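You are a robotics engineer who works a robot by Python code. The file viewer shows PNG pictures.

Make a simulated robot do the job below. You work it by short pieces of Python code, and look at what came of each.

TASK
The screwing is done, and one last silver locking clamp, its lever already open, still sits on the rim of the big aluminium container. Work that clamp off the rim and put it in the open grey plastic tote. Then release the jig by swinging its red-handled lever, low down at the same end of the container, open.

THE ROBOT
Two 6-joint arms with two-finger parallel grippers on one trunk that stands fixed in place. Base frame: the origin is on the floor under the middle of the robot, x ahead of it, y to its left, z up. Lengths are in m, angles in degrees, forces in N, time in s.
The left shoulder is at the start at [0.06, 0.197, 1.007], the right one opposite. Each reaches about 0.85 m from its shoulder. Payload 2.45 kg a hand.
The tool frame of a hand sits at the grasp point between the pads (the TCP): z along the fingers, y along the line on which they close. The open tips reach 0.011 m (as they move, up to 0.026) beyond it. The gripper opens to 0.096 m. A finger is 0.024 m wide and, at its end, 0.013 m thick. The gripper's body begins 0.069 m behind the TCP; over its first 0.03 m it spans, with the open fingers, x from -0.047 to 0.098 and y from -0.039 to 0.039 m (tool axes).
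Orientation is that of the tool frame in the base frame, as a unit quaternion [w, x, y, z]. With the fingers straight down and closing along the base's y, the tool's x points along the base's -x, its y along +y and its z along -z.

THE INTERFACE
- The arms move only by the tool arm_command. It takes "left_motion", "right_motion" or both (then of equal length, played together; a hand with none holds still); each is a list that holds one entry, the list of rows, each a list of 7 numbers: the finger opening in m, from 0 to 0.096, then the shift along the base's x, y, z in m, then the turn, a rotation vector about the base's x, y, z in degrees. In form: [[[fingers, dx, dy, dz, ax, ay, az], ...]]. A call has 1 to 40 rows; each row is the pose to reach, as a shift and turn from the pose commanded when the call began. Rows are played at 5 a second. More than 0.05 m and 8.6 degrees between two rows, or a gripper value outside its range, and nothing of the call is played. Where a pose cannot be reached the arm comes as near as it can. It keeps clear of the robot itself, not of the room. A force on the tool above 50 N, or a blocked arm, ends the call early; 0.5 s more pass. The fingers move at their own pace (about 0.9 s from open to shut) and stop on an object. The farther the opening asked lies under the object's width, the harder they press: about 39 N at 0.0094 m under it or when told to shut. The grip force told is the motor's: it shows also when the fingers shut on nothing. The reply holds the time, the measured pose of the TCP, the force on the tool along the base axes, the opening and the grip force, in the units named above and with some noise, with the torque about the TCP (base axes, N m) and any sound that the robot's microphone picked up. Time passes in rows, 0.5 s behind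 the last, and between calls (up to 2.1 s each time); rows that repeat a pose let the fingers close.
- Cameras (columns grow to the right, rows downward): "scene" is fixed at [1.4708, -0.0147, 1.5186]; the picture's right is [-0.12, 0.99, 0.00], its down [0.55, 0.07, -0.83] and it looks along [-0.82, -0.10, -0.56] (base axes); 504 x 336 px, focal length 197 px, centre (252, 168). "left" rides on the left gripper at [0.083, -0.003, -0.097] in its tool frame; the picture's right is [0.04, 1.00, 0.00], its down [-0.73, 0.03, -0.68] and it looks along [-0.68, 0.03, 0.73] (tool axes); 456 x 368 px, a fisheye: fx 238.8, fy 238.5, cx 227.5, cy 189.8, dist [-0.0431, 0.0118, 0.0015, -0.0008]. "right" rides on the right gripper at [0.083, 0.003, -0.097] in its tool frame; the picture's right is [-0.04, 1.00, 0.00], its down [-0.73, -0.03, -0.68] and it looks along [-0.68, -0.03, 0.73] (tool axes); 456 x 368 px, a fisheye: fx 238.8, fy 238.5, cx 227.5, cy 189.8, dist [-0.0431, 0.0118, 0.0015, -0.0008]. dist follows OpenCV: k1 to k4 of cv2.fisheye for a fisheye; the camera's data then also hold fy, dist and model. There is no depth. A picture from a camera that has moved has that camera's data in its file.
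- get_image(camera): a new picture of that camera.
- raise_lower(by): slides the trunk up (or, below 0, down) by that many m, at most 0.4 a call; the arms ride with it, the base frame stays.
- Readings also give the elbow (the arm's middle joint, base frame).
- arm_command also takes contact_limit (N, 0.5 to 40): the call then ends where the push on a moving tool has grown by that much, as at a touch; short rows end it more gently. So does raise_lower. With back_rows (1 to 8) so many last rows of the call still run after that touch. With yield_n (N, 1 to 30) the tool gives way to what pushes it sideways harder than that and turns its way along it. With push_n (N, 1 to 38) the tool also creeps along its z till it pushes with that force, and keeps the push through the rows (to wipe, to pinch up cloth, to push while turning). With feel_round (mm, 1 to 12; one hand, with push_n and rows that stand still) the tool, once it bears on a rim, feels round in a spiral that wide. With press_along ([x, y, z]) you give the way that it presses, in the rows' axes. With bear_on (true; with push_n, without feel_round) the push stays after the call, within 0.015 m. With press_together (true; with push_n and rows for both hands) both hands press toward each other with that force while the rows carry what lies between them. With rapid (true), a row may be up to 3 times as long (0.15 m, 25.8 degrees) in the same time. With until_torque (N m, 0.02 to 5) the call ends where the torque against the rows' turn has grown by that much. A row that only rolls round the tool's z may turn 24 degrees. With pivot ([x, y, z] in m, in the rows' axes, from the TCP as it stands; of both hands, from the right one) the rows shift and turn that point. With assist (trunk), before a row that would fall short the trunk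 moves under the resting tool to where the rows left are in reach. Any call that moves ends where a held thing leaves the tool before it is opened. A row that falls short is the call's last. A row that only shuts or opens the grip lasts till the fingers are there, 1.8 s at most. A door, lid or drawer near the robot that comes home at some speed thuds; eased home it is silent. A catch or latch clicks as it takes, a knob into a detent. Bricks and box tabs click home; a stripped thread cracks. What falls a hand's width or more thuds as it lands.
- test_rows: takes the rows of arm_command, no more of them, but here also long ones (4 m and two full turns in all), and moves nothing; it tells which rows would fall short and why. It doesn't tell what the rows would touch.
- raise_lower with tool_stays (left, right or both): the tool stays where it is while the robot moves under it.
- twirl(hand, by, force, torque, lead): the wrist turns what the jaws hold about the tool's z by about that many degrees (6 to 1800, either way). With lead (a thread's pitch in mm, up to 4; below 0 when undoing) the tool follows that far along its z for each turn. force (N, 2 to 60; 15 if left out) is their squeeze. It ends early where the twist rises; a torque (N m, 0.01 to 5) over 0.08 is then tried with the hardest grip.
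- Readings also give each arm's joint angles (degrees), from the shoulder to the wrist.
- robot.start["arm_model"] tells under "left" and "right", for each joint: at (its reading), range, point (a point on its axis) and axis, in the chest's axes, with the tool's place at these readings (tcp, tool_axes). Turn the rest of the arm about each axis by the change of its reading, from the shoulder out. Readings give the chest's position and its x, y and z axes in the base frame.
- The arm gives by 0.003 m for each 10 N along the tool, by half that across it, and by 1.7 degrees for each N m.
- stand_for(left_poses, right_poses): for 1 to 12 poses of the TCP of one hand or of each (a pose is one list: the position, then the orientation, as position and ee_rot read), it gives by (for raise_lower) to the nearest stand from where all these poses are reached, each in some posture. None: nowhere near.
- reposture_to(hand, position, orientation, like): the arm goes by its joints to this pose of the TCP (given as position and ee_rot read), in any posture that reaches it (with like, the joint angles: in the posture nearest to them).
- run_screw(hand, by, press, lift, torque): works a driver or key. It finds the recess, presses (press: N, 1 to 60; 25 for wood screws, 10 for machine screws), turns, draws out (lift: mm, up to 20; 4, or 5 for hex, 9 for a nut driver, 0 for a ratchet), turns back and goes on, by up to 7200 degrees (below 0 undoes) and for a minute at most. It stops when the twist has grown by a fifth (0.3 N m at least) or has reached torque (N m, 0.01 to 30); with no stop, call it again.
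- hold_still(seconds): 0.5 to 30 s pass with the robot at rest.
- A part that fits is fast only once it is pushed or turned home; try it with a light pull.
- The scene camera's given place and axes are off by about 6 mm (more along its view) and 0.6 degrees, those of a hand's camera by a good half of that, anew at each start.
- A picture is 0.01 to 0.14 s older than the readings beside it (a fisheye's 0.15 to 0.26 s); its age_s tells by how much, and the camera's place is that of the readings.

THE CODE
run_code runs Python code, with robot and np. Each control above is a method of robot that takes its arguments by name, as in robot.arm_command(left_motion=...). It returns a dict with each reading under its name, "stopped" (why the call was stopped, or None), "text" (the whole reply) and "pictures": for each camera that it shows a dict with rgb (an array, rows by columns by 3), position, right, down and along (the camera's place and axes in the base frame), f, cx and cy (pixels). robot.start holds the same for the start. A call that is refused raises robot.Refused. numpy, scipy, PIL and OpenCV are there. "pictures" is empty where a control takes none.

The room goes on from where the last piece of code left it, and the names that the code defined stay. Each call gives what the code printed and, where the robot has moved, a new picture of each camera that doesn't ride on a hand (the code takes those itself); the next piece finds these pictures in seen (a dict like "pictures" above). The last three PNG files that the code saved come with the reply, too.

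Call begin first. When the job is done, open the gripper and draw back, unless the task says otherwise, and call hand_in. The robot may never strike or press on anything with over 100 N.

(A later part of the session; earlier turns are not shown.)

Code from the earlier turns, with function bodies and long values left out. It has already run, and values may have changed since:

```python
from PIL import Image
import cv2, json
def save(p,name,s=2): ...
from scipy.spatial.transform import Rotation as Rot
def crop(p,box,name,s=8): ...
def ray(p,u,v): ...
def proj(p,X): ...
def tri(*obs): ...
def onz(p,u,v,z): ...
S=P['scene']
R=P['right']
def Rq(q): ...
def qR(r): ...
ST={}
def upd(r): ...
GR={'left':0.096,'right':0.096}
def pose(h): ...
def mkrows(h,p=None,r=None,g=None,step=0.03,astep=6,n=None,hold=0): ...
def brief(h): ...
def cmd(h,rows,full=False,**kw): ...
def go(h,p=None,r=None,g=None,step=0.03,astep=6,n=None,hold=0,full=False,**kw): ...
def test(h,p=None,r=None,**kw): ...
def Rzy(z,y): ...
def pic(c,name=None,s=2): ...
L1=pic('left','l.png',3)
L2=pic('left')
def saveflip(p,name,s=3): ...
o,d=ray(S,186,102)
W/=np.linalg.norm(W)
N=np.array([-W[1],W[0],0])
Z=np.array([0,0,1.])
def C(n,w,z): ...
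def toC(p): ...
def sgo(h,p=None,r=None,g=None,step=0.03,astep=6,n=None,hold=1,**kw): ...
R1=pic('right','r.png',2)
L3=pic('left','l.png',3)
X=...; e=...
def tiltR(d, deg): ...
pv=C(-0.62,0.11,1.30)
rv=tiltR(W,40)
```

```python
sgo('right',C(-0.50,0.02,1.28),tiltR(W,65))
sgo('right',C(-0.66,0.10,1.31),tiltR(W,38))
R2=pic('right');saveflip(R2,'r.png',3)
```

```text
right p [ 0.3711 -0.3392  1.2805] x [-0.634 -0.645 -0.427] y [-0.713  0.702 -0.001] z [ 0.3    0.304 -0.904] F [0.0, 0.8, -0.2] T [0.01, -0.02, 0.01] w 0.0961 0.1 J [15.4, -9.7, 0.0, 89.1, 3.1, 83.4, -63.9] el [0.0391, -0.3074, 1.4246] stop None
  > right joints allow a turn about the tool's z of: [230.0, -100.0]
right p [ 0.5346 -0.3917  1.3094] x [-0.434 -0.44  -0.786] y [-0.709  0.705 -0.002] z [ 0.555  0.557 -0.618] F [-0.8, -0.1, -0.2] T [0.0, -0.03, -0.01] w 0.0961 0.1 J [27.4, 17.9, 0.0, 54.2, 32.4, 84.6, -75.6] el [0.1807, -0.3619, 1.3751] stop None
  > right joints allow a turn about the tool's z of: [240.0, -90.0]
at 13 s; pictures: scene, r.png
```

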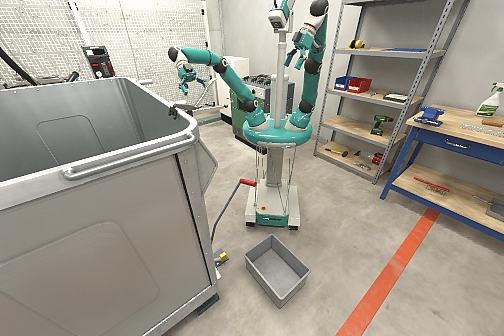

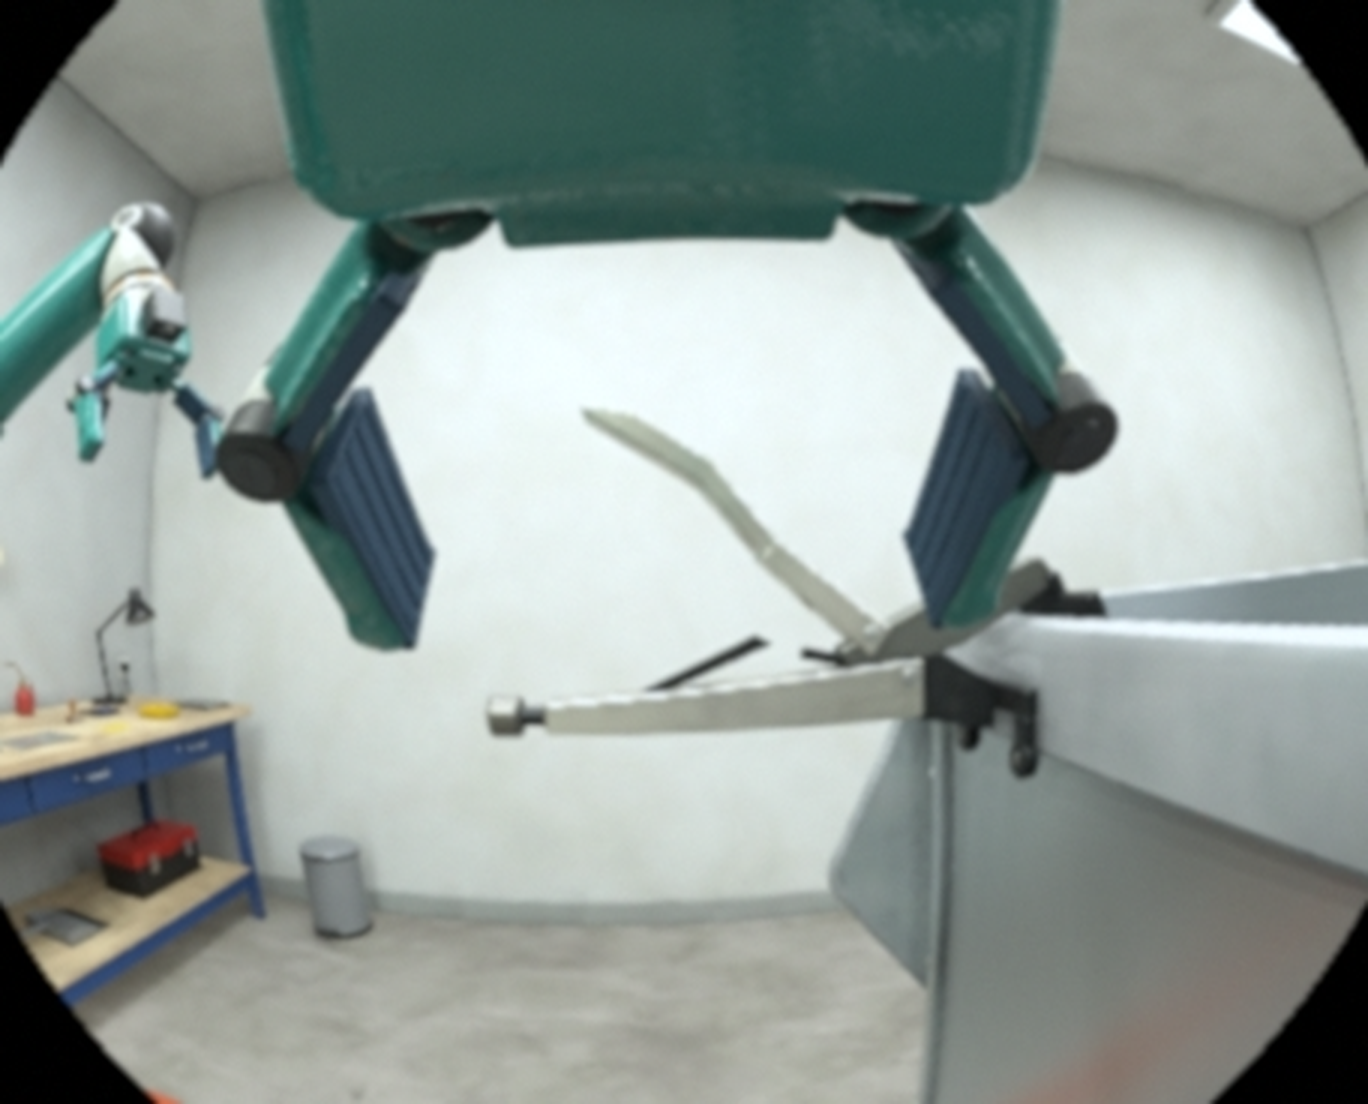

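```python
save(R2,'r.png',3)
r3=Rzy([1,0,0],[0,0,-1])
sgo('right',C(-0.68,0.10,1.37),None,g=0.0,hold=3)
sgo('right',C(-0.82,0.15,1.385),r3)
R3=pic('right','r3.png',3)
```

```text
NOT MOVED: right hand would fall short: row 3, 4, 5, 6 (row 3: the arm is stretched; short by 0.02 m and 0.0 degrees; no clear posture reaches the last pose from here; it does with the tool turned by [-13.0, -13.0, -24.0] degrees about the base axes; with assist the robot looks for a place from which the rows are in reach)
NOT MOVED: right hand would fall short: row 16, 17 (row 16: joint 6 at its end (1 is at the shoulder); short by 0.008 m and 4.0 degrees; another posture of the arm reaches the last pose; with assist the robot looks for a place from which the rows are in reach)
at 13 s; pictures: scene, r.png, r3.png
```

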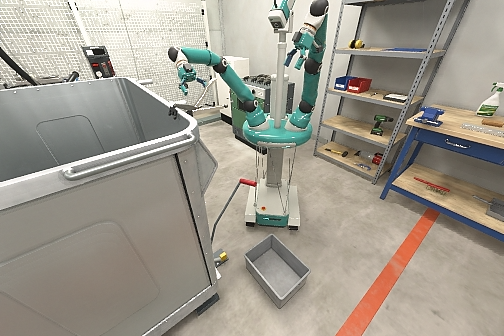

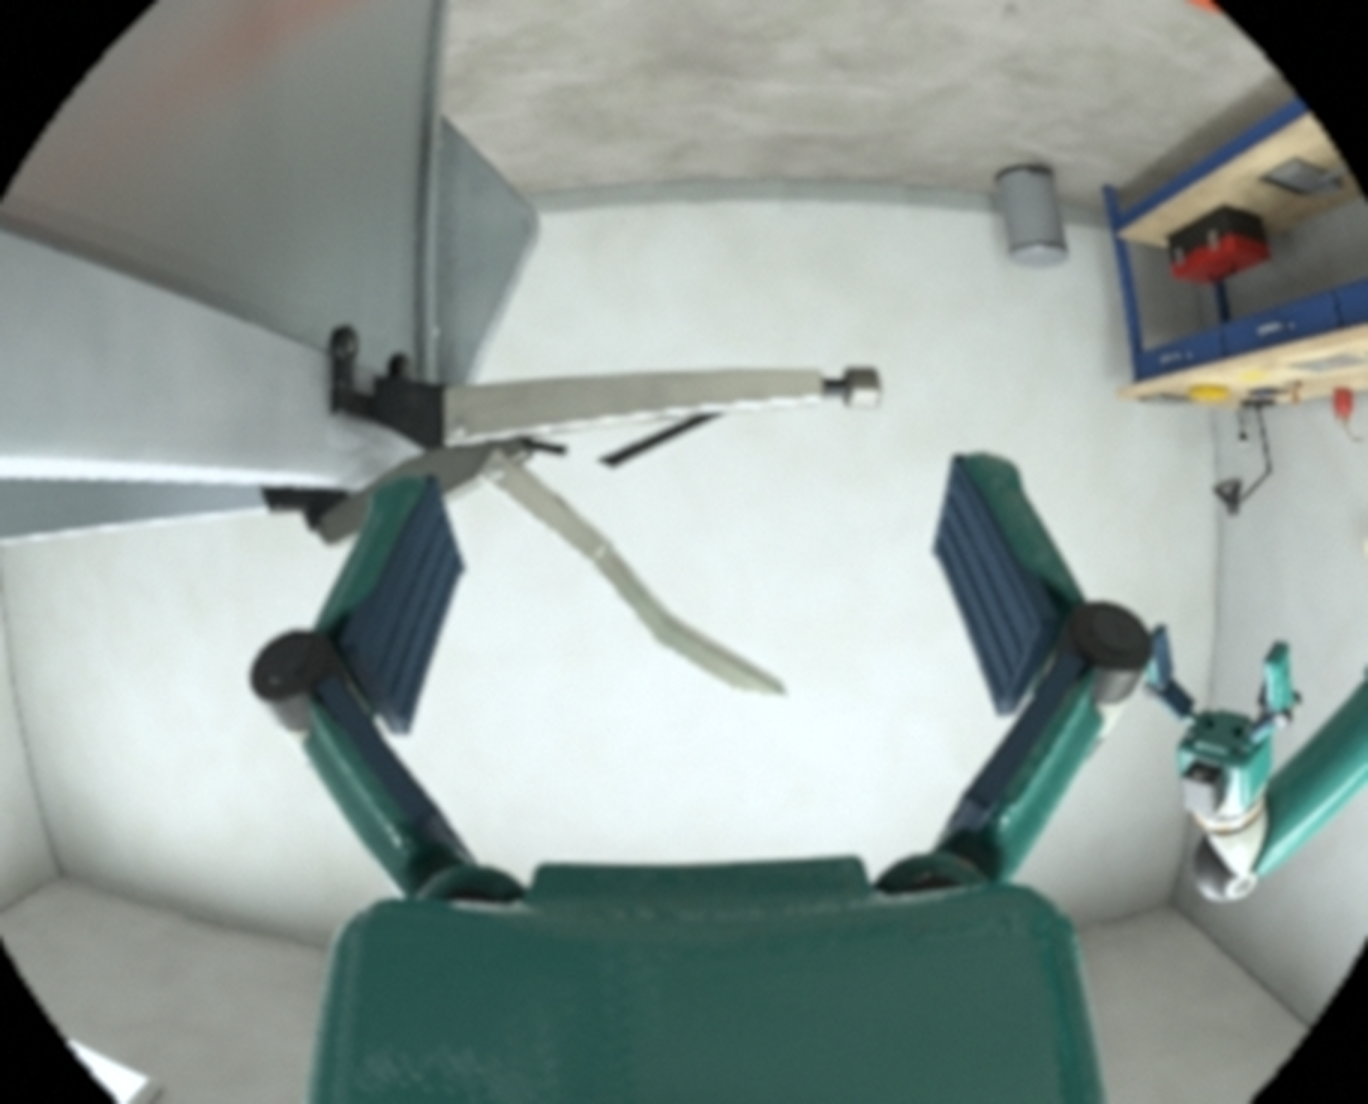

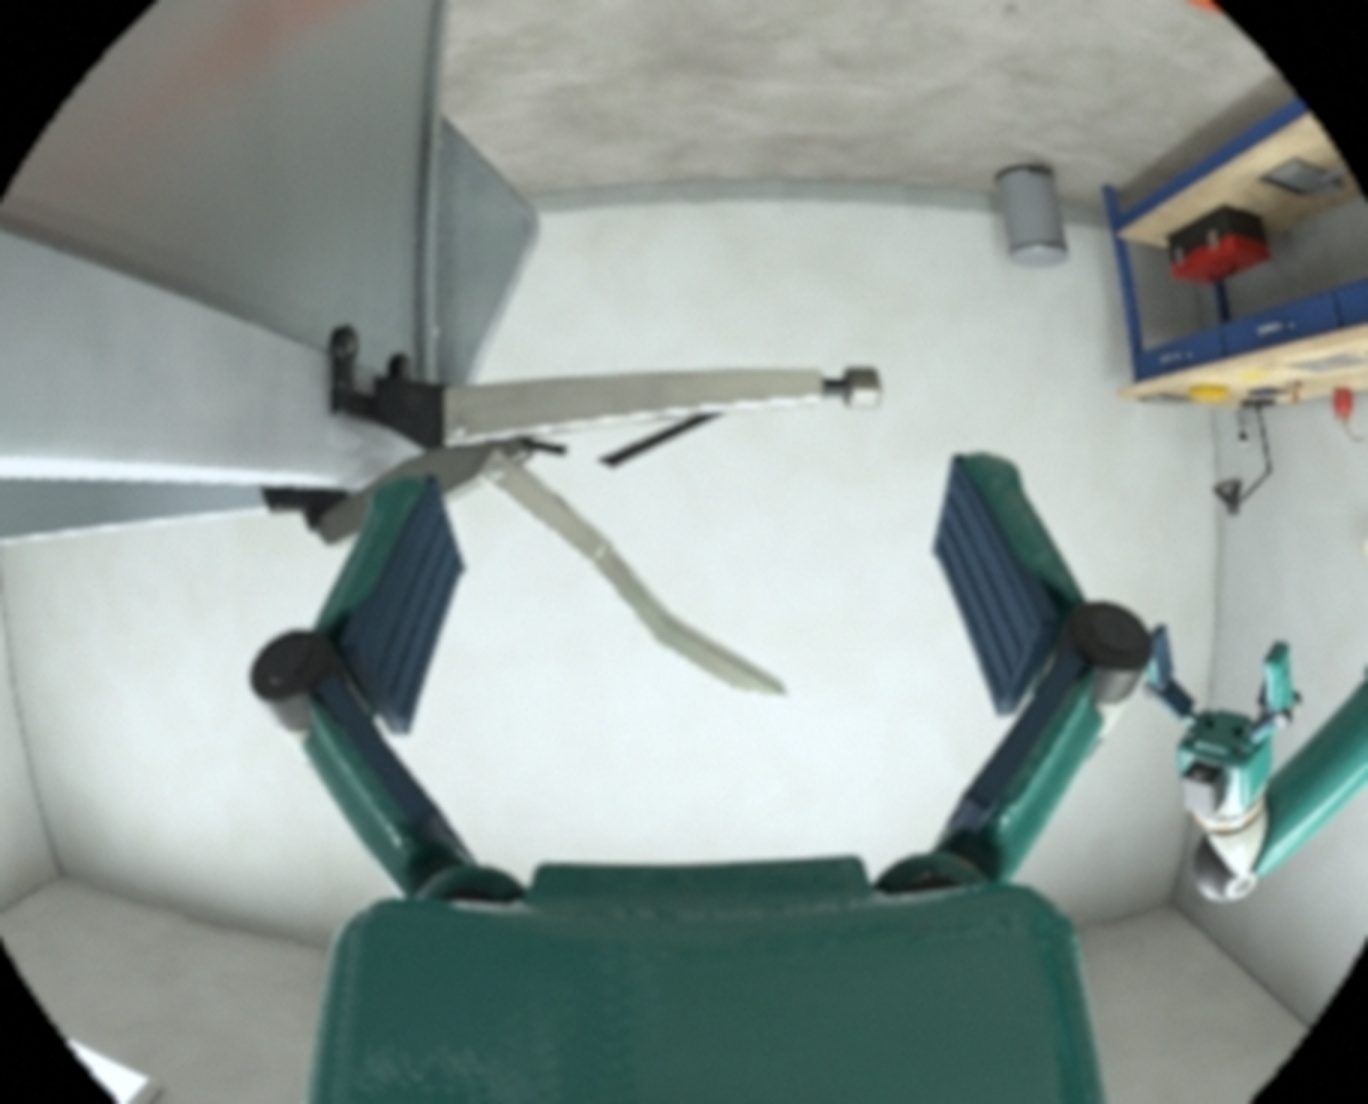

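```python
AM=robot.start['arm_model']
from scipy.optimize import least_squares
def fk(h,q,cz=None,pts=False):
    m=AM[h];cz=ST['chest position'][2] if cz is None else cz
    Rm=np.eye(3);t=np.zeros(3);Ps=[]
    for i in range(7):
        a=np.array(m['axis'][i]);p=np.array(m['point'][i]);Ps.append(Rm@p+t)
        if np.linalg.norm(a)<0.5: continue
        Ri=Rot.from_rotvec(a/np.linalg.norm(a)*np.radians(q[i]-m['at'][i])).as_matrix()
        t=Rm@(p-Ri@p)+t;Rm=Rm@Ri
    off=np.array([0.0005,0,cz]);p=Rm@np.array(m['tcp'])+t+off;r=Rot.from_matrix(Rm@np.array(m['tool_axes']).T)
    if pts: return p,r,np.array(Ps)+off
    return p,r
IDX=[0,1,3,4,5,6]
def ik(h,p,r,q0=None,cz=None):
    q0=np.array(ST[h+'_joint angles'] if q0 is None else q0,float);rg=np.array(AM[h]['range'])[IDX]
    def f(x):
        q=np.zeros(7);q[IDX]=x;pp,rr=fk(h,q,cz);return np.r_[(pp-p),0.2*(rr*r.inv()).as_rotvec()]
    s=least_squares(f,np.clip(q0[IDX],rg[:,0]+.01,rg[:,1]-.01),bounds=(rg[:,0],rg[:,1]),x_scale=50)
    q=np.zeros(7);q[IDX]=s.x;return q,float(np.linalg.norm(s.fun))
def ikpath(h,wps,q0=None,cz=None,n=6,verbose=True):
    q=np.array(ST[h+'_joint angles'] if q0 is None else q0,float);p0,r0=fk(h,q,cz);worst=0
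    for p,r in wps:
        rv=(r*r0.inv()).as_rotvec();w=0;jump=0
        for i in range(1,n+1):
            qn,e=ik(h,p0+(np.array(p)-p0)*i/n,Rot.from_rotvec(rv*i/n)*r0,q,cz);jump=max(jump,np.abs(qn-q).max());q=qn;w=max(w,e)
        p0,r0=np.array(p),r;worst=max(worst,w)
        if verbose:
            Ps=fk(h,q,cz,True)[2];print('q',q.round(0),'err %.4f jump %.0f'%(w,jump),'el',Ps[3].round(2),'wr',Ps[5].round(2))
    return q,worst
for h in('left','right'):
    p,r=fk(h,ST[h+'_joint angles']);print(p-pose(h)[0],(r*pose(h)[1].inv()).magnitude()*57.3)
for zt,roll in [([1,0,0],90),([1,0,0],60),([1,0.1,-0.2],60),([1,0.2,-0.2],45)]:
    zt=np.array(zt,float);zt/=np.linalg.norm(zt)
    r=Rzy(zt,np.cross(Z,zt));r=Rot.from_rotvec(-zt*np.radians(roll))*r
    cam=C(-0.83,0.04,1.36);p=cam-r.apply([0.083,0.003,-0.097])
    print(roll,toC(p),'look',toC(r.apply([-0.68,-0.03,0.73])));ikpath('right',[(p,r)])
```

```text
[ 0.0012 -0.0021  0.0019] 0.06870557349682674
[ 0.0009 -0.0005  0.0013] 0.14523802764995541
90 [-0.8406  0.1672  1.363 ] look [-0.041   0.9968  0.03  ]
q [  21.   28.    0.   54.   63.   23. -172.] err 0.0119 jump 28 el [ 0.24 -0.36  1.34] wr [ 0.5  -0.48  1.38]
60 [-0.8495  0.1582  1.4041] look [-0.1156  0.9214  0.366 ]
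q [  21.   30.    0.   46.   57.   25. -135.] err 0.0000 jump 18 el [ 0.24 -0.36  1.34] wr [ 0.49 -0.48  1.4 ]
60 [-0.8419  0.1648  1.3843] look [-0.0599  0.9725  0.2165]
q [  21.   37.    0.   26.   32.   45. -110.] err 0.0000 jump 10 el [ 0.28 -0.36  1.31] wr [ 0.5  -0.5   1.43]
45 [-0.8429  0.1602  1.401 ] look [-0.0738  0.931   0.3522]
q [ 23.  42.   0.  13.  36.  54. -95.] err 0.0123 jump 14 el [ 0.29 -0.37  1.28] wr [ 0.49 -0.51  1.43]
at 13 s; pictures: none, as the robot has not moved
```

```python
def rollR(zt,roll):
    zt=np.array(zt,float);zt/=np.linalg.norm(zt)
    return Rot.from_rotvec(-zt*np.radians(roll))*Rzy(zt,np.cross(Z,zt))
go('right',g=0.0,n=1,hold=4)
r=rollR([1,0.1,-0.15],62)
sgo('right',C(-0.74,0.13,1.375),r)
cam=C(-0.835,0.04,1.36);p=cam-r.apply([0.083,0.003,-0.097])
sgo('right',p,r)
R3=pic('right','r3.png',3)
def view(p,target,up=(0,0,1),fov=30,size=1000,name=None):
    # pinhole re-rendering centred on target
    o=np.array(p['position']);a=np.array(target)-o;a/=np.linalg.norm(a);rr=np.cross(a,up);rr/=np.linalg.norm(rr);dd=np.cross(a,rr)
    f=size/2/np.tan(np.radians(fov/2));u,v=np.meshgrid(np.arange(size)-size/2,np.arange(size)-size/2)
    D=u[...,None]/f*rr+v[...,None]/f*dd+a
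    x,y,z=D@p['right'],D@p['down'],D@p['along']
    if p.get('model')=='fisheye':
        r=np.hypot(x,y)+1e-12;th=np.arctan2(r,z);k=p['dist'];td=th*(1+k[0]*th**2+k[1]*th**4+k[2]*th**6+k[3]*th**8)
        mx=p['cx']+p['f']*td*x/r;my=p['cy']+p['fy']*td*y/r
    else: mx=p['cx']+p['f']*x/z;my=p['cy']+p['f']*y/z
    im=cv2.remap(p['rgb'],mx.astype(np.float32),my.astype(np.float32),cv2.INTER_CUBIC)
    if name: Image.fromarray(im).save(name)
    return dict(rgb=im,position=o,right=rr,down=dd,along=a,f=f,cx=size/2,cy=size/2)
V3=view(R3,C(-0.79,0.245,1.275),fov=45,name='v3.png')
V2=view(R2,C(-0.79,0.245,1.275),fov=35,name='v2.png')
```

```text
right p [ 0.5367 -0.3902  1.3088] x [-0.434 -0.438 -0.787] y [-0.711  0.704  0.001] z [ 0.553  0.56  -0.617] F [-0.1, -0.9, 0.1] T [-0.02, -0.01, -0.02] w 0.0 31.7 J [27.2, 17.9, 0.0, 54.1, 32.3, 84.6, -75.3] el [0.1812, -0.3599, 1.3745] stop None
  > right joints allow a turn about the tool's z of: [240.0, -90.0]
right p [ 0.6183 -0.4293  1.3771] x [ 0.013 -0.887 -0.462] y [-0.178  0.453 -0.874] z [ 0.984  0.094 -0.152] F [0.3, 0.4, 0.0] T [0.0, -0.02, 0.01] w 0.0 31.7 J [21.4, 8.0, 0.0, 79.9, 62.2, 26.5, -146.3] el [0.1349, -0.3366, 1.4032] stop None
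  > right joints allow a turn about the tool's z of: [320.0, -20.0]
right p [ 0.717  -0.4766  1.3837] x [ 0.022 -0.885 -0.466] y [-0.176  0.455 -0.873] z [ 0.984  0.101 -0.145] F [0.3, -0.4, 0.3] T [0.0, 0.0, 0.03] w 0.0 31.4 J [22.0, 36.1, 0.0, 30.3, 38.5, 41.3, -117.5] el [0.2682, -0.3628, 1.3125] stop None
  > right joints allow a turn about the tool's z of: [290.0, -50.0]
at 19 s; pictures: scene, r3.png, v3.png, v2.png
```

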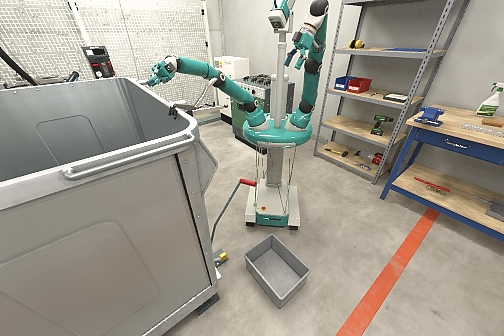

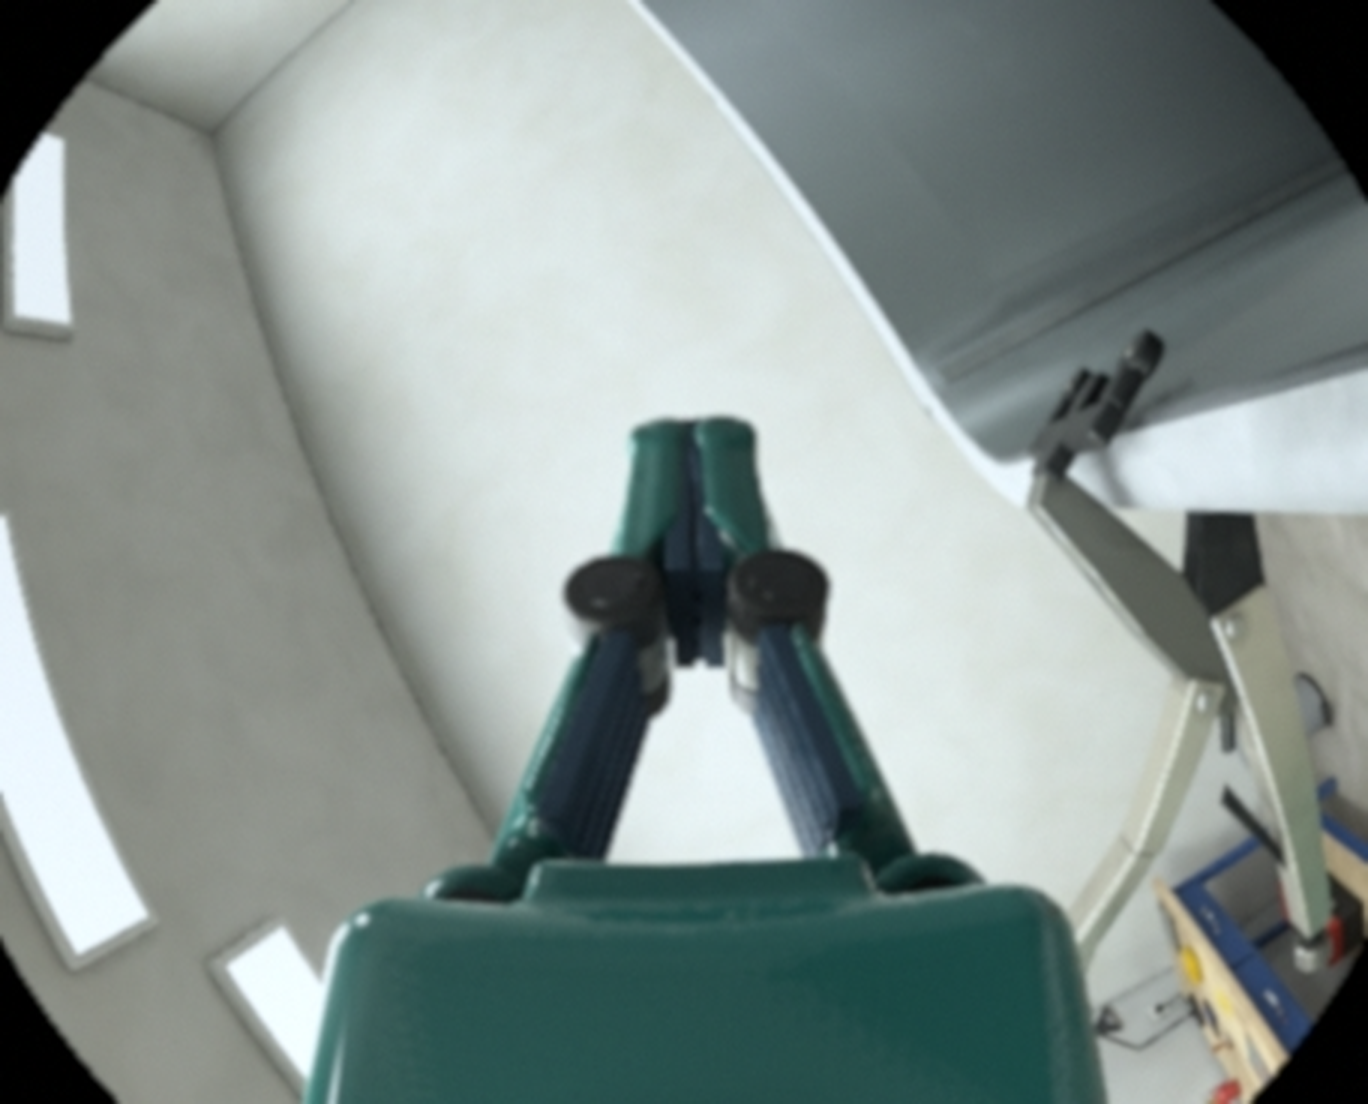

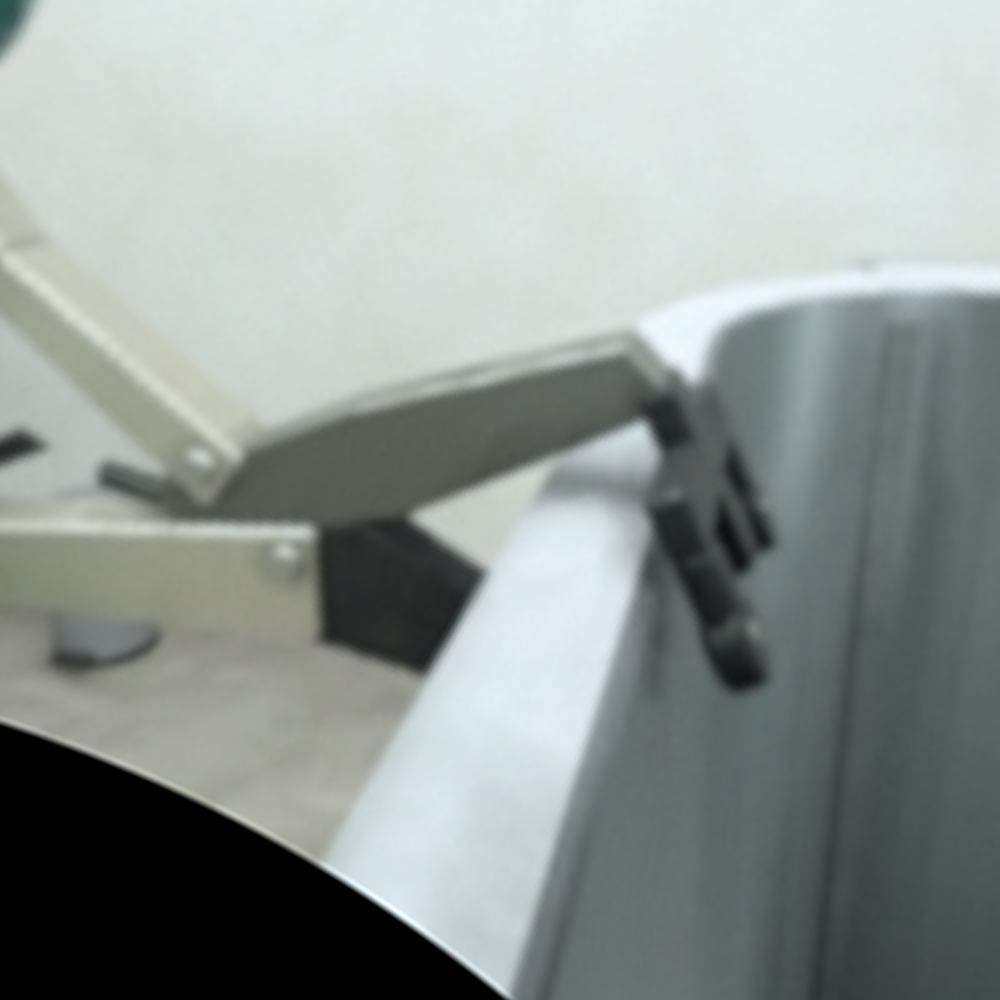

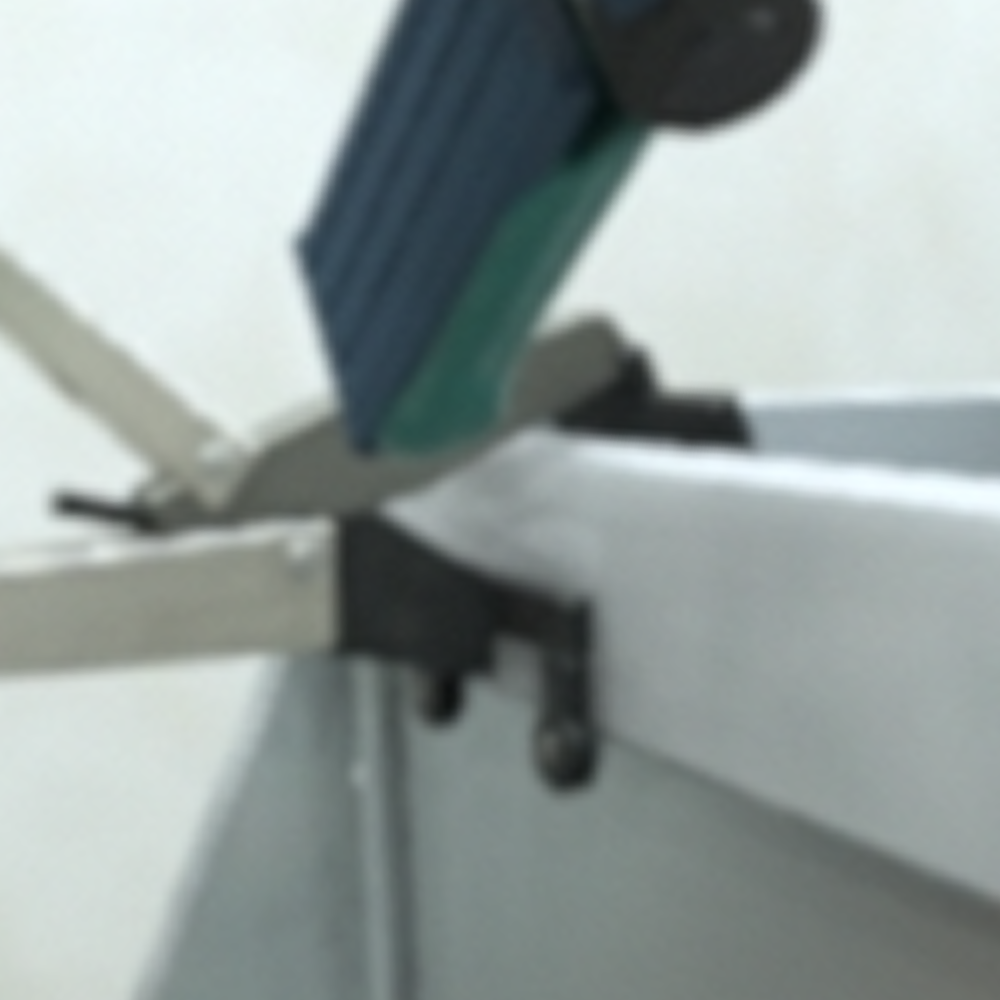

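```python
def onw(p,u,v,w):
    o,d=ray(p,u,v);return toC(o+d*(w-o@W)/(d@W))
def T(nm,*ob):
    X,e=tri(*ob);print(nm,toC(X),e);return X
T('rivet',(V3,286,555),(V2,298,553))
T('lever rivet',(V3,200,460),(V2,220,452))
T('body front bottom',(V3,322,638),(V2,338,650))
T('jaw top',(V3,625,345),(V2,603,318))
T('knob',(R2,287,129),(R3,436,318),(L2,218.5,222),(L3,220,173.5))
T('spring tip',(V3,102,472),(V2,55,500))
T('bar near end',(V3,665,500),(V2,735,398))
print('R2 outline on w=.238')
for nm,uv in dict(knobend=(293.5,129),bodyend_b=(274,123),bodyend_t=(274,133.5),mid_b=(215,123),mid_t=(215,138),front_b=(148,129),front_t=(148,148),linkroot=(238,138),linktip=(202,154),spring=(188,150),levtip=(262,230),levbend=(222,210)).items(): print(nm,onw(R2,*uv,0.238))
print('outer prong',onw(V2,565,790,0.212),onw(V2,600,750,0.212),onw(V2,590,600,0.212))
print('inner prong',onw(V3,745,688,0.212),onw(V3,708,650,0.212),onw(V3,652,505,0.212))
print('rim',[toC(onz(V3,u,v,1.288)) for u,v in [(330,858),(480,580),(555,465),(510,995),(645,540),(705,365)]])
for u,v in [(600,735),(1000,912)]:
    o,d=ray(V2,u,v);print(toC(o+d*(-0.79-o@N)/(d@N)))
for u,v in [(600,462),(1000,520)]:
    o,d=ray(V2,u,v);print(toC(o+d*(-0.79-o@N)/(d@N)))
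```

```text
rivet [-0.7481  0.2397  1.265 ] [0.0029, 0.0029]
lever rivet [-0.7331  0.2375  1.2838] [0.0028, 0.0028]
body front bottom [-0.755   0.2389  1.2476] [0.0022, 0.0022]
jaw top [-0.8119  0.2416  1.3084] [0.002, 0.002]
knob [-0.5907  0.2447  1.2571] [0.0024, 0.0024, 0.0005, 0.003]
spring tip [-0.7066  0.2468  1.2759] [0.0026, 0.0026]
bar near end [-0.8222  0.2106  1.2932] [0.0023, 0.0023]
R2 outline on w=.238
knobend [-0.5821  0.238   1.2575]
bodyend_b [-0.6049  0.238   1.2506]
bodyend_t [-0.6056  0.238   1.263 ]
mid_b [-0.6722  0.238   1.2493]
mid_t [-0.6726  0.238   1.2668]
front_b [-0.7527  0.238   1.2505]
front_t [-0.7527  0.238   1.2736]
linkroot [-0.6468  0.238   1.2677]
linktip [-0.6878  0.238   1.2844]
spring [-0.7039  0.238   1.2791]
levtip [-0.6218  0.238   1.3736]
levbend [-0.6672  0.238   1.3486]
outer prong [-0.7864  0.212   1.2262] [-0.7935  0.212   1.2326] [-0.7913  0.212   1.2599]
inner prong [-0.837   0.212   1.2597] [-0.8309  0.212   1.2658] [-0.821   0.212   1.2894]
rim [array([-0.8017,  0.1238,  1.288 ]), array([-0.8011,  0.1832,  1.288 ]), array([-0.8028,  0.2304,  1.288 ]), array([-0.8207,  0.1114,  1.288 ]), array([-0.8211,  0.2016,  1.288 ]), array([-0.8233,  0.3017,  1.288 ])]
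[-0.79   0.206  1.237]
[-0.79    0.11    1.2363]
[-0.79    0.2066  1.2848]
[-0.79    0.112   1.2838]
at 19 s; pictures: none, as the robot has not moved
```

```python
RG=tiltR(-N,-50);PG=C(-0.703,0.245,1.256)
def allik(h,p,r,cz=None,tries=25):
    rng=np.random.default_rng(0);out=[]
    rg=np.array(AM[h]['range'])
    for i in range(tries):
        q,e=ik(h,p,r,rng.uniform(rg[:,0],rg[:,1]+1e-9)*0.8,cz)
        if e<1e-4 and not any(np.abs(q-o).max()<2 for o in out): out.append(q)
    for q in out:
        Ps=fk(h,q,cz,True)[2];print('  q',q.round(0),'el',Ps[3].round(2),'wr',Ps[5].round(2))
    return out
for cz in(1.105,1.0,0.9):
    print(cz);allik('right',PG,RG,cz)
TC=np.array([0.671,0.057,0]);TL=np.array([0.7087-0.4461,0.2796-0.0151,0]);TL/=np.linalg.norm(TL);print(TL)
for h in('right','left'):
  for tilt in (90,70,55):
    for d in (TL,np.array([1,0,0.])):
        print(h,tilt,d);allik(h,[0.66,0.05,0.10],tiltR(d,tilt),0.53,8)
```

```text
1.105
  q [   3.   53.    0.   83.    8. -108.  -42.] el [ 0.35 -0.27  1.26] wr [ 0.57 -0.22  1.09]
1.0
  q [ -1.  43.   0.  81.  10. -97. -47.] el [ 0.32 -0.27  1.21] wr [ 0.57 -0.22  1.09]
0.9
  q [ -5.  38.   0.  72.  12. -83. -53.] el [ 0.29 -0.26  1.14] wr [ 0.57 -0.22  1.09]
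[0.7046 0.7097 0.    ]
right 90 [0.7046 0.7097 0.    ]
right 90 [1. 0. 0.]
right 70 [0.7046 0.7097 0.    ]
  q [-11. 105.   0.  24. -13.  39. -28.] el [ 0.37 -0.1   0.44] wr [ 0.61 -0.    0.31]
right 70 [1. 0. 0.]
  q [-17. 107.   0.  25. -39.  40.  41.] el [ 0.36 -0.07  0.44] wr [0.58 0.05 0.31]
  q [ -17.  107.    0.   25.  141.  -40. -139.] el [ 0.36 -0.07  0.44] wr [0.58 0.05 0.31]
right 55 [0.7046 0.7097 0.    ]
  q [ -7.  96.   0.  52.  20.   9. -62.] el [ 0.39 -0.14  0.48] wr [ 0.57 -0.04  0.28]
  q [  -7.   96.    0.   52. -160.   -9.  118.] el [ 0.39 -0.14  0.48] wr [ 0.57 -0.04  0.28]
right 55 [1. 0. 0.]
  q [-17.  99.   0.  52.  86. -26. -82.] el [ 0.37 -0.08  0.48] wr [0.53 0.05 0.28]
  q [-17.  99.   0.  52. -94.  26.  98.] el [ 0.37 -0.08  0.48] wr [0.53 0.05 0.28]
left 90 [0.7046 0.7097 0.    ]
left 90 [1. 0. 0.]
left 70 [0.7046 0.7097 0.    ]
  q [-12. 109.   0.  18. -46.  55.  82.] el [0.36 0.09 0.42] wr [ 0.61 -0.    0.31]
  q [-12. 109.   0.  17. 134. -55. -98.] el [0.36 0.09 0.42] wr [ 0.61 -0.    0.31]
left 70 [1. 0. 0.]
  q [ -7.  92.   0.  52. -53.  27.  50.] el [0.39 0.14 0.5 ] wr [0.58 0.05 0.31]
  q [  -7.   92.    0.   52.  127.  -27. -130.] el [0.39 0.14 0.5 ] wr [0.58 0.05 0.31]
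left 55 [0.7046 0.7097 0.    ]
  q [-15. 106.   0.  32. -71.  52. 108.] el [0.36 0.08 0.44] wr [ 0.57 -0.04  0.28]
  q [-15. 106.   0.  32. 109. -52. -73.] el [0.36 0.08 0.44] wr [ 0.57 -0.04  0.28]
left 55 [1. 0. 0.]
  q [  -6.   90.    0.   68. -121.   24.  117.] el [0.39 0.15 0.51] wr [0.53 0.05 0.28]
  q [ -6.  90.   0.  68.  59. -24. -63.] el [0.39 0.15 0.51] wr [0.53 0.05 0.28]
at 19 s; pictures: none, as the robot has not moved
```

```python
def segpts(a,b,r,n=None):
    a=np.array(a,float);b=np.array(b,float);n=n or max(2,int(np.linalg.norm(b-a)/0.015)+1)
    return [np.r_[a+(b-a)*t,r] for t in np.linspace(0,1,n)]
OBS={}
OBS['clamp']=np.array(segpts(C(-0.585,.245,1.258),C(-0.79,.245,1.26),0.012)+segpts(C(-0.622,.245,1.376),C(-0.733,.245,1.284),0.012))
OBS['pin']=np.array(segpts(C(-0.626,-.147,1.193),C(-0.8,-.147,1.193),0.03))
OBS['red']=np.array(segpts([0.4227,-0.2215,0.704],[0.485,-0.116,0.728],0.02)+segpts([0.4227,-0.2215,0.704],[0.58,-0.42,0.27],0.012)+segpts([0.58,-0.42,0.27],[0.64,-0.42,0.08],0.02))
def boxd(P,lo,hi):
    Pc=np.c_[P[:,:3]@N,P[:,:3]@W,P[:,2]];return np.linalg.norm(np.maximum(np.maximum(lo-Pc,Pc-hi),0),axis=1)-P[:,3]
BOX={'cont':(np.array([-2,-0.68,0]),np.array([-0.79,0.40,1.29])),'gusset':(np.array([-0.8,-0.24,0.78]),np.array([-0.70,-0.05,1.24]))}
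HELD={'left':[], 'right':[]}
def body(h,q,cz=None,g=None):
    p,r,Ps=fk(h,q,cz,True);g=GR[h] if g is None else g
    t=lambda v:p+r.apply(v)
    B={'upper':segpts(Ps[1],Ps[3],0.06),'fore':segpts(Ps[3],Ps[5],0.052),'hand':segpts(Ps[5],t([0,0,-0.11]),0.047)+segpts(t([-0.02,0,-0.09]),t([0.075,0,-0.097]),0.03),
       'fing':segpts(t([0,g/2+.008,0.012]),t([0,g/2+.015,-0.04]),0.013)+segpts(t([0,-g/2-.008,0.012]),t([0,-g/2-.015,-0.04]),0.013)}
    if len(HELD[h]): B['held']=[np.r_[t(v[:3]),v[3]] for v in HELD[h]]
    return {k:np.array(v) for k,v in B.items()}
def clear(h,q,cz=None,g=None):
    out={}
    for k,P in body(h,q,cz,g).items():
        for o,Q in OBS.items():
            d=(np.linalg.norm(P[:,None,:3]-Q[None,:,:3],axis=2)-P[:,None,3]-Q[None,:,3]).min()
            if o not in out or d<out[o][0]: out[o]=(d,k)
        for o,(lo,hi) in BOX.items():
            d=boxd(P,lo,hi).min()
            if o not in out or d<out[o][0]: out[o]=(d,k)
    return out
def pathclear(h,qs,czs=None,g=None):
    res={}
    for i,q in enumerate(qs):
        for o,(d,k) in clear(h,q,None if czs is None else czs[i],g).items():
            if o not in res or d<res[o][0]: res[o]=(round(float(d),3),k,i)
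    print('  clearance',res);return res
def jline(q0,q1,n=20): return [np.array(q0)+(np.array(q1)-np.array(q0))*t for t in np.linspace(0,1,n+1)]
def cpath(h,p,r,q0=None,cz=None,n=10):
    q=np.array(ST[h+'_joint angles'] if q0 is None else q0,float);p0,r0=fk(h,q,cz);rv=(r*r0.inv()).as_rotvec();qs=[q];w=0
    for i in range(1,n+1):
        q,e=ik(h,p0+(np.array(p)-p0)*i/n,Rot.from_rotvec(rv*i/n)*r0,q,cz);qs.append(q);w=max(w,e)
    print('  cpath end q',q.round(0),'err %.4f'%w,'jump %.0f'%np.abs(np.diff(qs,axis=0)).max());return qs
def jrows(h,qs,g=None):
    # rows that follow a joint path; ends at fk of last
    p0,r0=fk(h,qs[0]);g=GR[h] if g is None else g;rows=[]
    for q in qs[1:]:
        p,r=fk(h,q);rows.append([float(g)]+list(map(float,p-p0))+list(map(float,(r*r0.inv()).as_rotvec(degrees=True))))
    return rows
rcur=pose('right')[1]
qa=cpath('right',C(-0.72,0.12,1.385),rcur);pathclear('right',qa)
rB=tiltR([1,-0.3,0],25);qb=cpath('right',C(-0.58,0.10,1.30),rB,qa[-1]);pathclear('right',qb)
qpre=allik('right',PG-0.13*RG.apply([0,0,1])+0.03*N,RG)[0]
qc=jline(qb[-1],qpre);pathclear('right',qc)
for q in qc[::4]: print(toC(fk('right',q)[0]))
```

```text
cpath end q [  21.    4.    0.   84.   64.   27. -147.] err 0.0000 jump 11
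  clearance {'clamp': (0.107, 'fing', 10), 'pin': (0.124, 'fore', 0), 'red': (0.462, 'upper', 0), 'cont': (0.045, 'hand', 3), 'gusset': (0.104, 'hand', 10)}
  cpath end q [  -5.  -15.    0.  119.  102.  -29. -114.] err 0.0000 jump 37
  clearance {'clamp': (0.096, 'fing', 3), 'pin': (0.137, 'hand', 4), 'red': (0.462, 'upper', 0), 'cont': (0.081, 'hand', 0), 'gusset': (0.087, 'hand', 2)}
Traceback (most recent call last):
  File "code16", line 51, in <module>
    qpre=allik('right',PG-0.13*RG.apply([0,0,1])+0.03*N,RG)[0]
         ~~~~~~~~~~~~~~~~~~~~~~~~~~~~~~~~~~~~~~~~~~~~~~~~~~^^^
IndexError: list index out of range
at 19 s; pictures: none, as the robot has not moved
```

```python
sgo('right',C(-0.72,0.12,1.385),rcur)
qmid=np.array([8,0,0,95,40,30,-110.])
qs=jline(ST['right_joint angles'],qmid,12);pathclear('right',qs)
for q in qs[::3]: print(toC(fk('right',q)[0]))
PPRE=PG-0.11*RG.apply([0,0,1])
for cz in (1.0,0.95,0.9):
    qpre=allik('right',PPRE,RG,cz)
    if qpre: print(clear('right',qpre[0],cz))
```

```text
right p [ 0.5958 -0.4205  1.3857] x [ 0.024 -0.886 -0.463] y [-0.175  0.452 -0.875] z [ 0.984  0.102 -0.144] F [-0.3, -0.7, 0.0] T [0.0, 0.01, 0.02] w 0.0 31.5 J [21.2, 3.7, 0.0, 84.1, 62.8, 26.7, -146.6] el [0.1141, -0.3323, 1.4124] stop None
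  > right joints allow a turn about the tool's z of: [320.0, -20.0]
  clearance {'clamp': (0.021, 'fing', 10), 'pin': (0.168, 'hand', 0), 'red': (0.462, 'upper', 0), 'cont': (0.084, 'hand', 0), 'gusset': (0.106, 'hand', 1)}
[-0.7187  0.1203  1.388 ]
[-0.6915  0.1456  1.3756]
[-0.663   0.1677  1.3627]
[-0.6336  0.1866  1.3496]
[-0.6038  0.2021  1.3362]
  q [  -5.   41.    0.   97.   13. -111.  -48.] el [ 0.31 -0.25  1.17] wr [ 0.52 -0.17  1.  ]
{'clamp': (np.float64(0.053324843957159376), 'fing'), 'pin': (np.float64(0.20333905674200967), 'upper'), 'red': (np.float64(0.20955003925341512), 'fore'), 'cont': (np.float64(0.13260370215186204), 'hand'), 'gusset': (np.float64(0.25513657073832635), 'upper')}
  q [  -7.   37.    0.   95.   13. -105.  -51.] el [ 0.29 -0.25  1.14] wr [ 0.52 -0.17  1.  ]
{'clamp': (np.float64(0.05332483960444394), 'fing'), 'pin': (np.float64(0.20927726681234246), 'upper'), 'red': (np.float64(0.20954913370166636), 'fore'), 'cont': (np.float64(0.1326037014940278), 'hand'), 'gusset': (np.float64(0.26481103131581724), 'fore')}
at 21 s; pictures: scene
```

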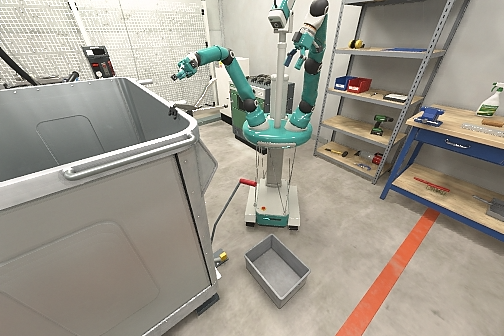

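```python
qpre=allik('right',PPRE,RG,0.92)[0]
qmid=np.array([8,5,0,118,20,15,-65.])
qs=jline(ST['right_joint angles'],qmid,20);pathclear('right',qs)
for q in qs[::4]: print(toC(fk('right',q)[0]))
pathclear('right',[qmid]*5,np.linspace(1.105,0.92,5))
q2=jline(qmid,qpre,24);pathclear('right',q2,[0.92]*25)
for q in q2[::4]: print(toC(fk('right',q,0.92)[0]))
print(robot.test_rows(right_motion=[jrows('right',qs)])['text'])
```

```text
q [  -7.   38.    0.   96.   13. -108.  -49.] el [ 0.29 -0.25  1.16] wr [ 0.52 -0.17  1.  ]
  clearance {'clamp': (0.041, 'fing', 9), 'pin': (0.143, 'hand', 7), 'red': (0.385, 'fing', 20), 'cont': (0.077, 'hand', 2), 'gusset': (0.073, 'hand', 5)}
[-0.7187  0.1203  1.388 ]
[-0.697   0.1453  1.328 ]
[-0.6686  0.1648  1.2718]
[-0.635   0.179   1.2201]
[-0.5977  0.1879  1.1734]
[-0.5576  0.1919  1.1315]
  clearance {'clamp': (0.081, 'hand', 0), 'pin': (0.152, 'fore', 2), 'red': (0.214, 'fing', 4), 'cont': (0.208, 'fing', 0), 'gusset': (0.181, 'fore', 1)}
  clearance {'clamp': (0.053, 'fing', 24), 'pin': (0.16, 'fore', 0), 'red': (0.21, 'fore', 24), 'cont': (0.064, 'fing', 14), 'gusset': (0.181, 'fore', 0)}
[-0.5576  0.1919  0.9463]
[-0.6231  0.2224  0.9751]
[-0.6706  0.2446  1.0165]
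[-0.6958  0.2579  1.0644]
[-0.697   0.2619  1.1111]
[-0.6748  0.2571  1.1493]
[-0.6323  0.245   1.1717]
every row is in reach
at 21 s; pictures: scene
```

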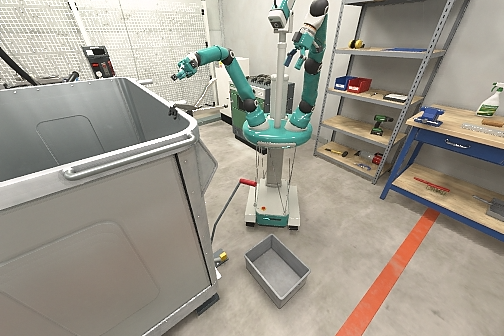

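```python
def jgo(h,qt,n=None,minclear=0.04,g=None,**kw):
    q0=np.array(ST[h+'_joint angles'],float);n=n or int(min(38,max(4,np.abs(np.array(qt)-q0).max()/4)))
    qs=jline(q0,qt,n);res=pathclear(h,qs)
    if min(v[0] for v in res.values())<minclear: print('NOT MOVED: clearance');return None
    rows=jrows(h,qs,g);rows.append(rows[-1])
    t=robot.test_rows(**{h+'_motion':[rows]})
    if 'every row is in reach' not in t['text']: print('NOT MOVED:',t['text']);return None
    return cmd(h,rows,**kw)
qmid=np.array([12,3,0,120,20,15,-65.])
if jgo('right',qmid):
    res=pathclear('right',[ST['right_joint angles']]*5,np.linspace(1.105,0.92,5))
    if min(v[0] for v in res.values())>0.05:
        upd(robot.raise_lower(by=-0.185));brief('right');brief('left');print(ST['chest position'])
```

```text
clearance {'clamp': (0.058, 'fing', 9), 'pin': (0.128, 'hand', 11), 'red': (0.383, 'fing', 20), 'cont': (0.075, 'fing', 5), 'gusset': (0.063, 'hand', 6)}
right p [ 0.5158 -0.286   1.1219] x [-0.609 -0.382 -0.695] y [-0.407  0.903 -0.14 ] z [ 0.681  0.198 -0.705] F [-0.2, 0.5, 0.2] T [-0.02, 0.0, 0.03] w 0.0 31.6 J [12.2, 3.0, 0.0, 120.0, 20.4, 14.8, -65.3] el [0.1107, -0.3243, 1.4169] stop None
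  > right joints allow a turn about the tool's z of: [240.0, -110.0]
  clearance {'clamp': (0.105, 'hand', 0), 'pin': (0.133, 'fore', 2), 'red': (0.214, 'fing', 4), 'cont': (0.197, 'fing', 4), 'gusset': (0.169, 'fore', 4)}
right p [ 0.5162 -0.2868  0.9372] x [-0.609 -0.383 -0.695] y [-0.406  0.903 -0.142] z [ 0.682  0.196 -0.705] F [-0.8, -0.5, 0.9] T [-0.05, -0.02, -0.02] w 0.0 31.9 J [12.2, 2.9, 0.0, 119.9, 20.3, 15.0, -65.3] el [0.1118, -0.3237, 1.2323] stop None
left p [0.4699 0.047  1.2229] x [-0.367  0.816 -0.447] y [0.911 0.413 0.006] z [ 0.19  -0.405 -0.894] F [-0.1, -0.3, -0.1] T [-0.01, -0.01, -0.02] w 0.0957 0.1 J [-32.0, 36.1, 0.0, 17.3, -2.4, 115.1, -37.0] el [0.2518, 0.1675, 1.1995] stop None
[-0.0003, 0.0003, 0.9208]
at 28 s; pictures: scene
```

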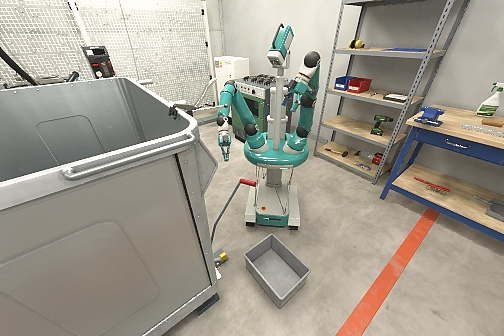

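```python
PPRE=PG-0.12*RG.apply([0,0,1])
qpre=allik('right',PPRE,RG)[0]
if jgo('right',qpre,g=0.055):
    R4=pic('right','r.png',3)
```

```text
q [  -7.   39.    0.   98.   13. -110.  -49.] el [ 0.3  -0.25  1.16] wr [ 0.52 -0.17  0.99]
  clearance {'clamp': (0.061, 'fing', 31), 'pin': (0.147, 'fore', 0), 'red': (0.201, 'fore', 31), 'cont': (0.058, 'fing', 17), 'gusset': (0.159, 'hand', 6)}
right p [ 0.6186 -0.2666  1.1608] x [ 0.543 -0.54  -0.643] y [ 0.704  0.711 -0.003] z [ 0.458 -0.451  0.766] F [-0.4, 0.3, 0.2] T [-0.01, -0.01, -0.01] w 0.0551 0.0 J [-6.7, 38.7, 0.0, 98.0, 13.2, -109.6, -49.0] el [0.2955, -0.2556, 1.1562] stop None
  > right joints allow a turn about the tool's z of: [220.0, -120.0]
at 35 s; pictures: scene, r.png
```

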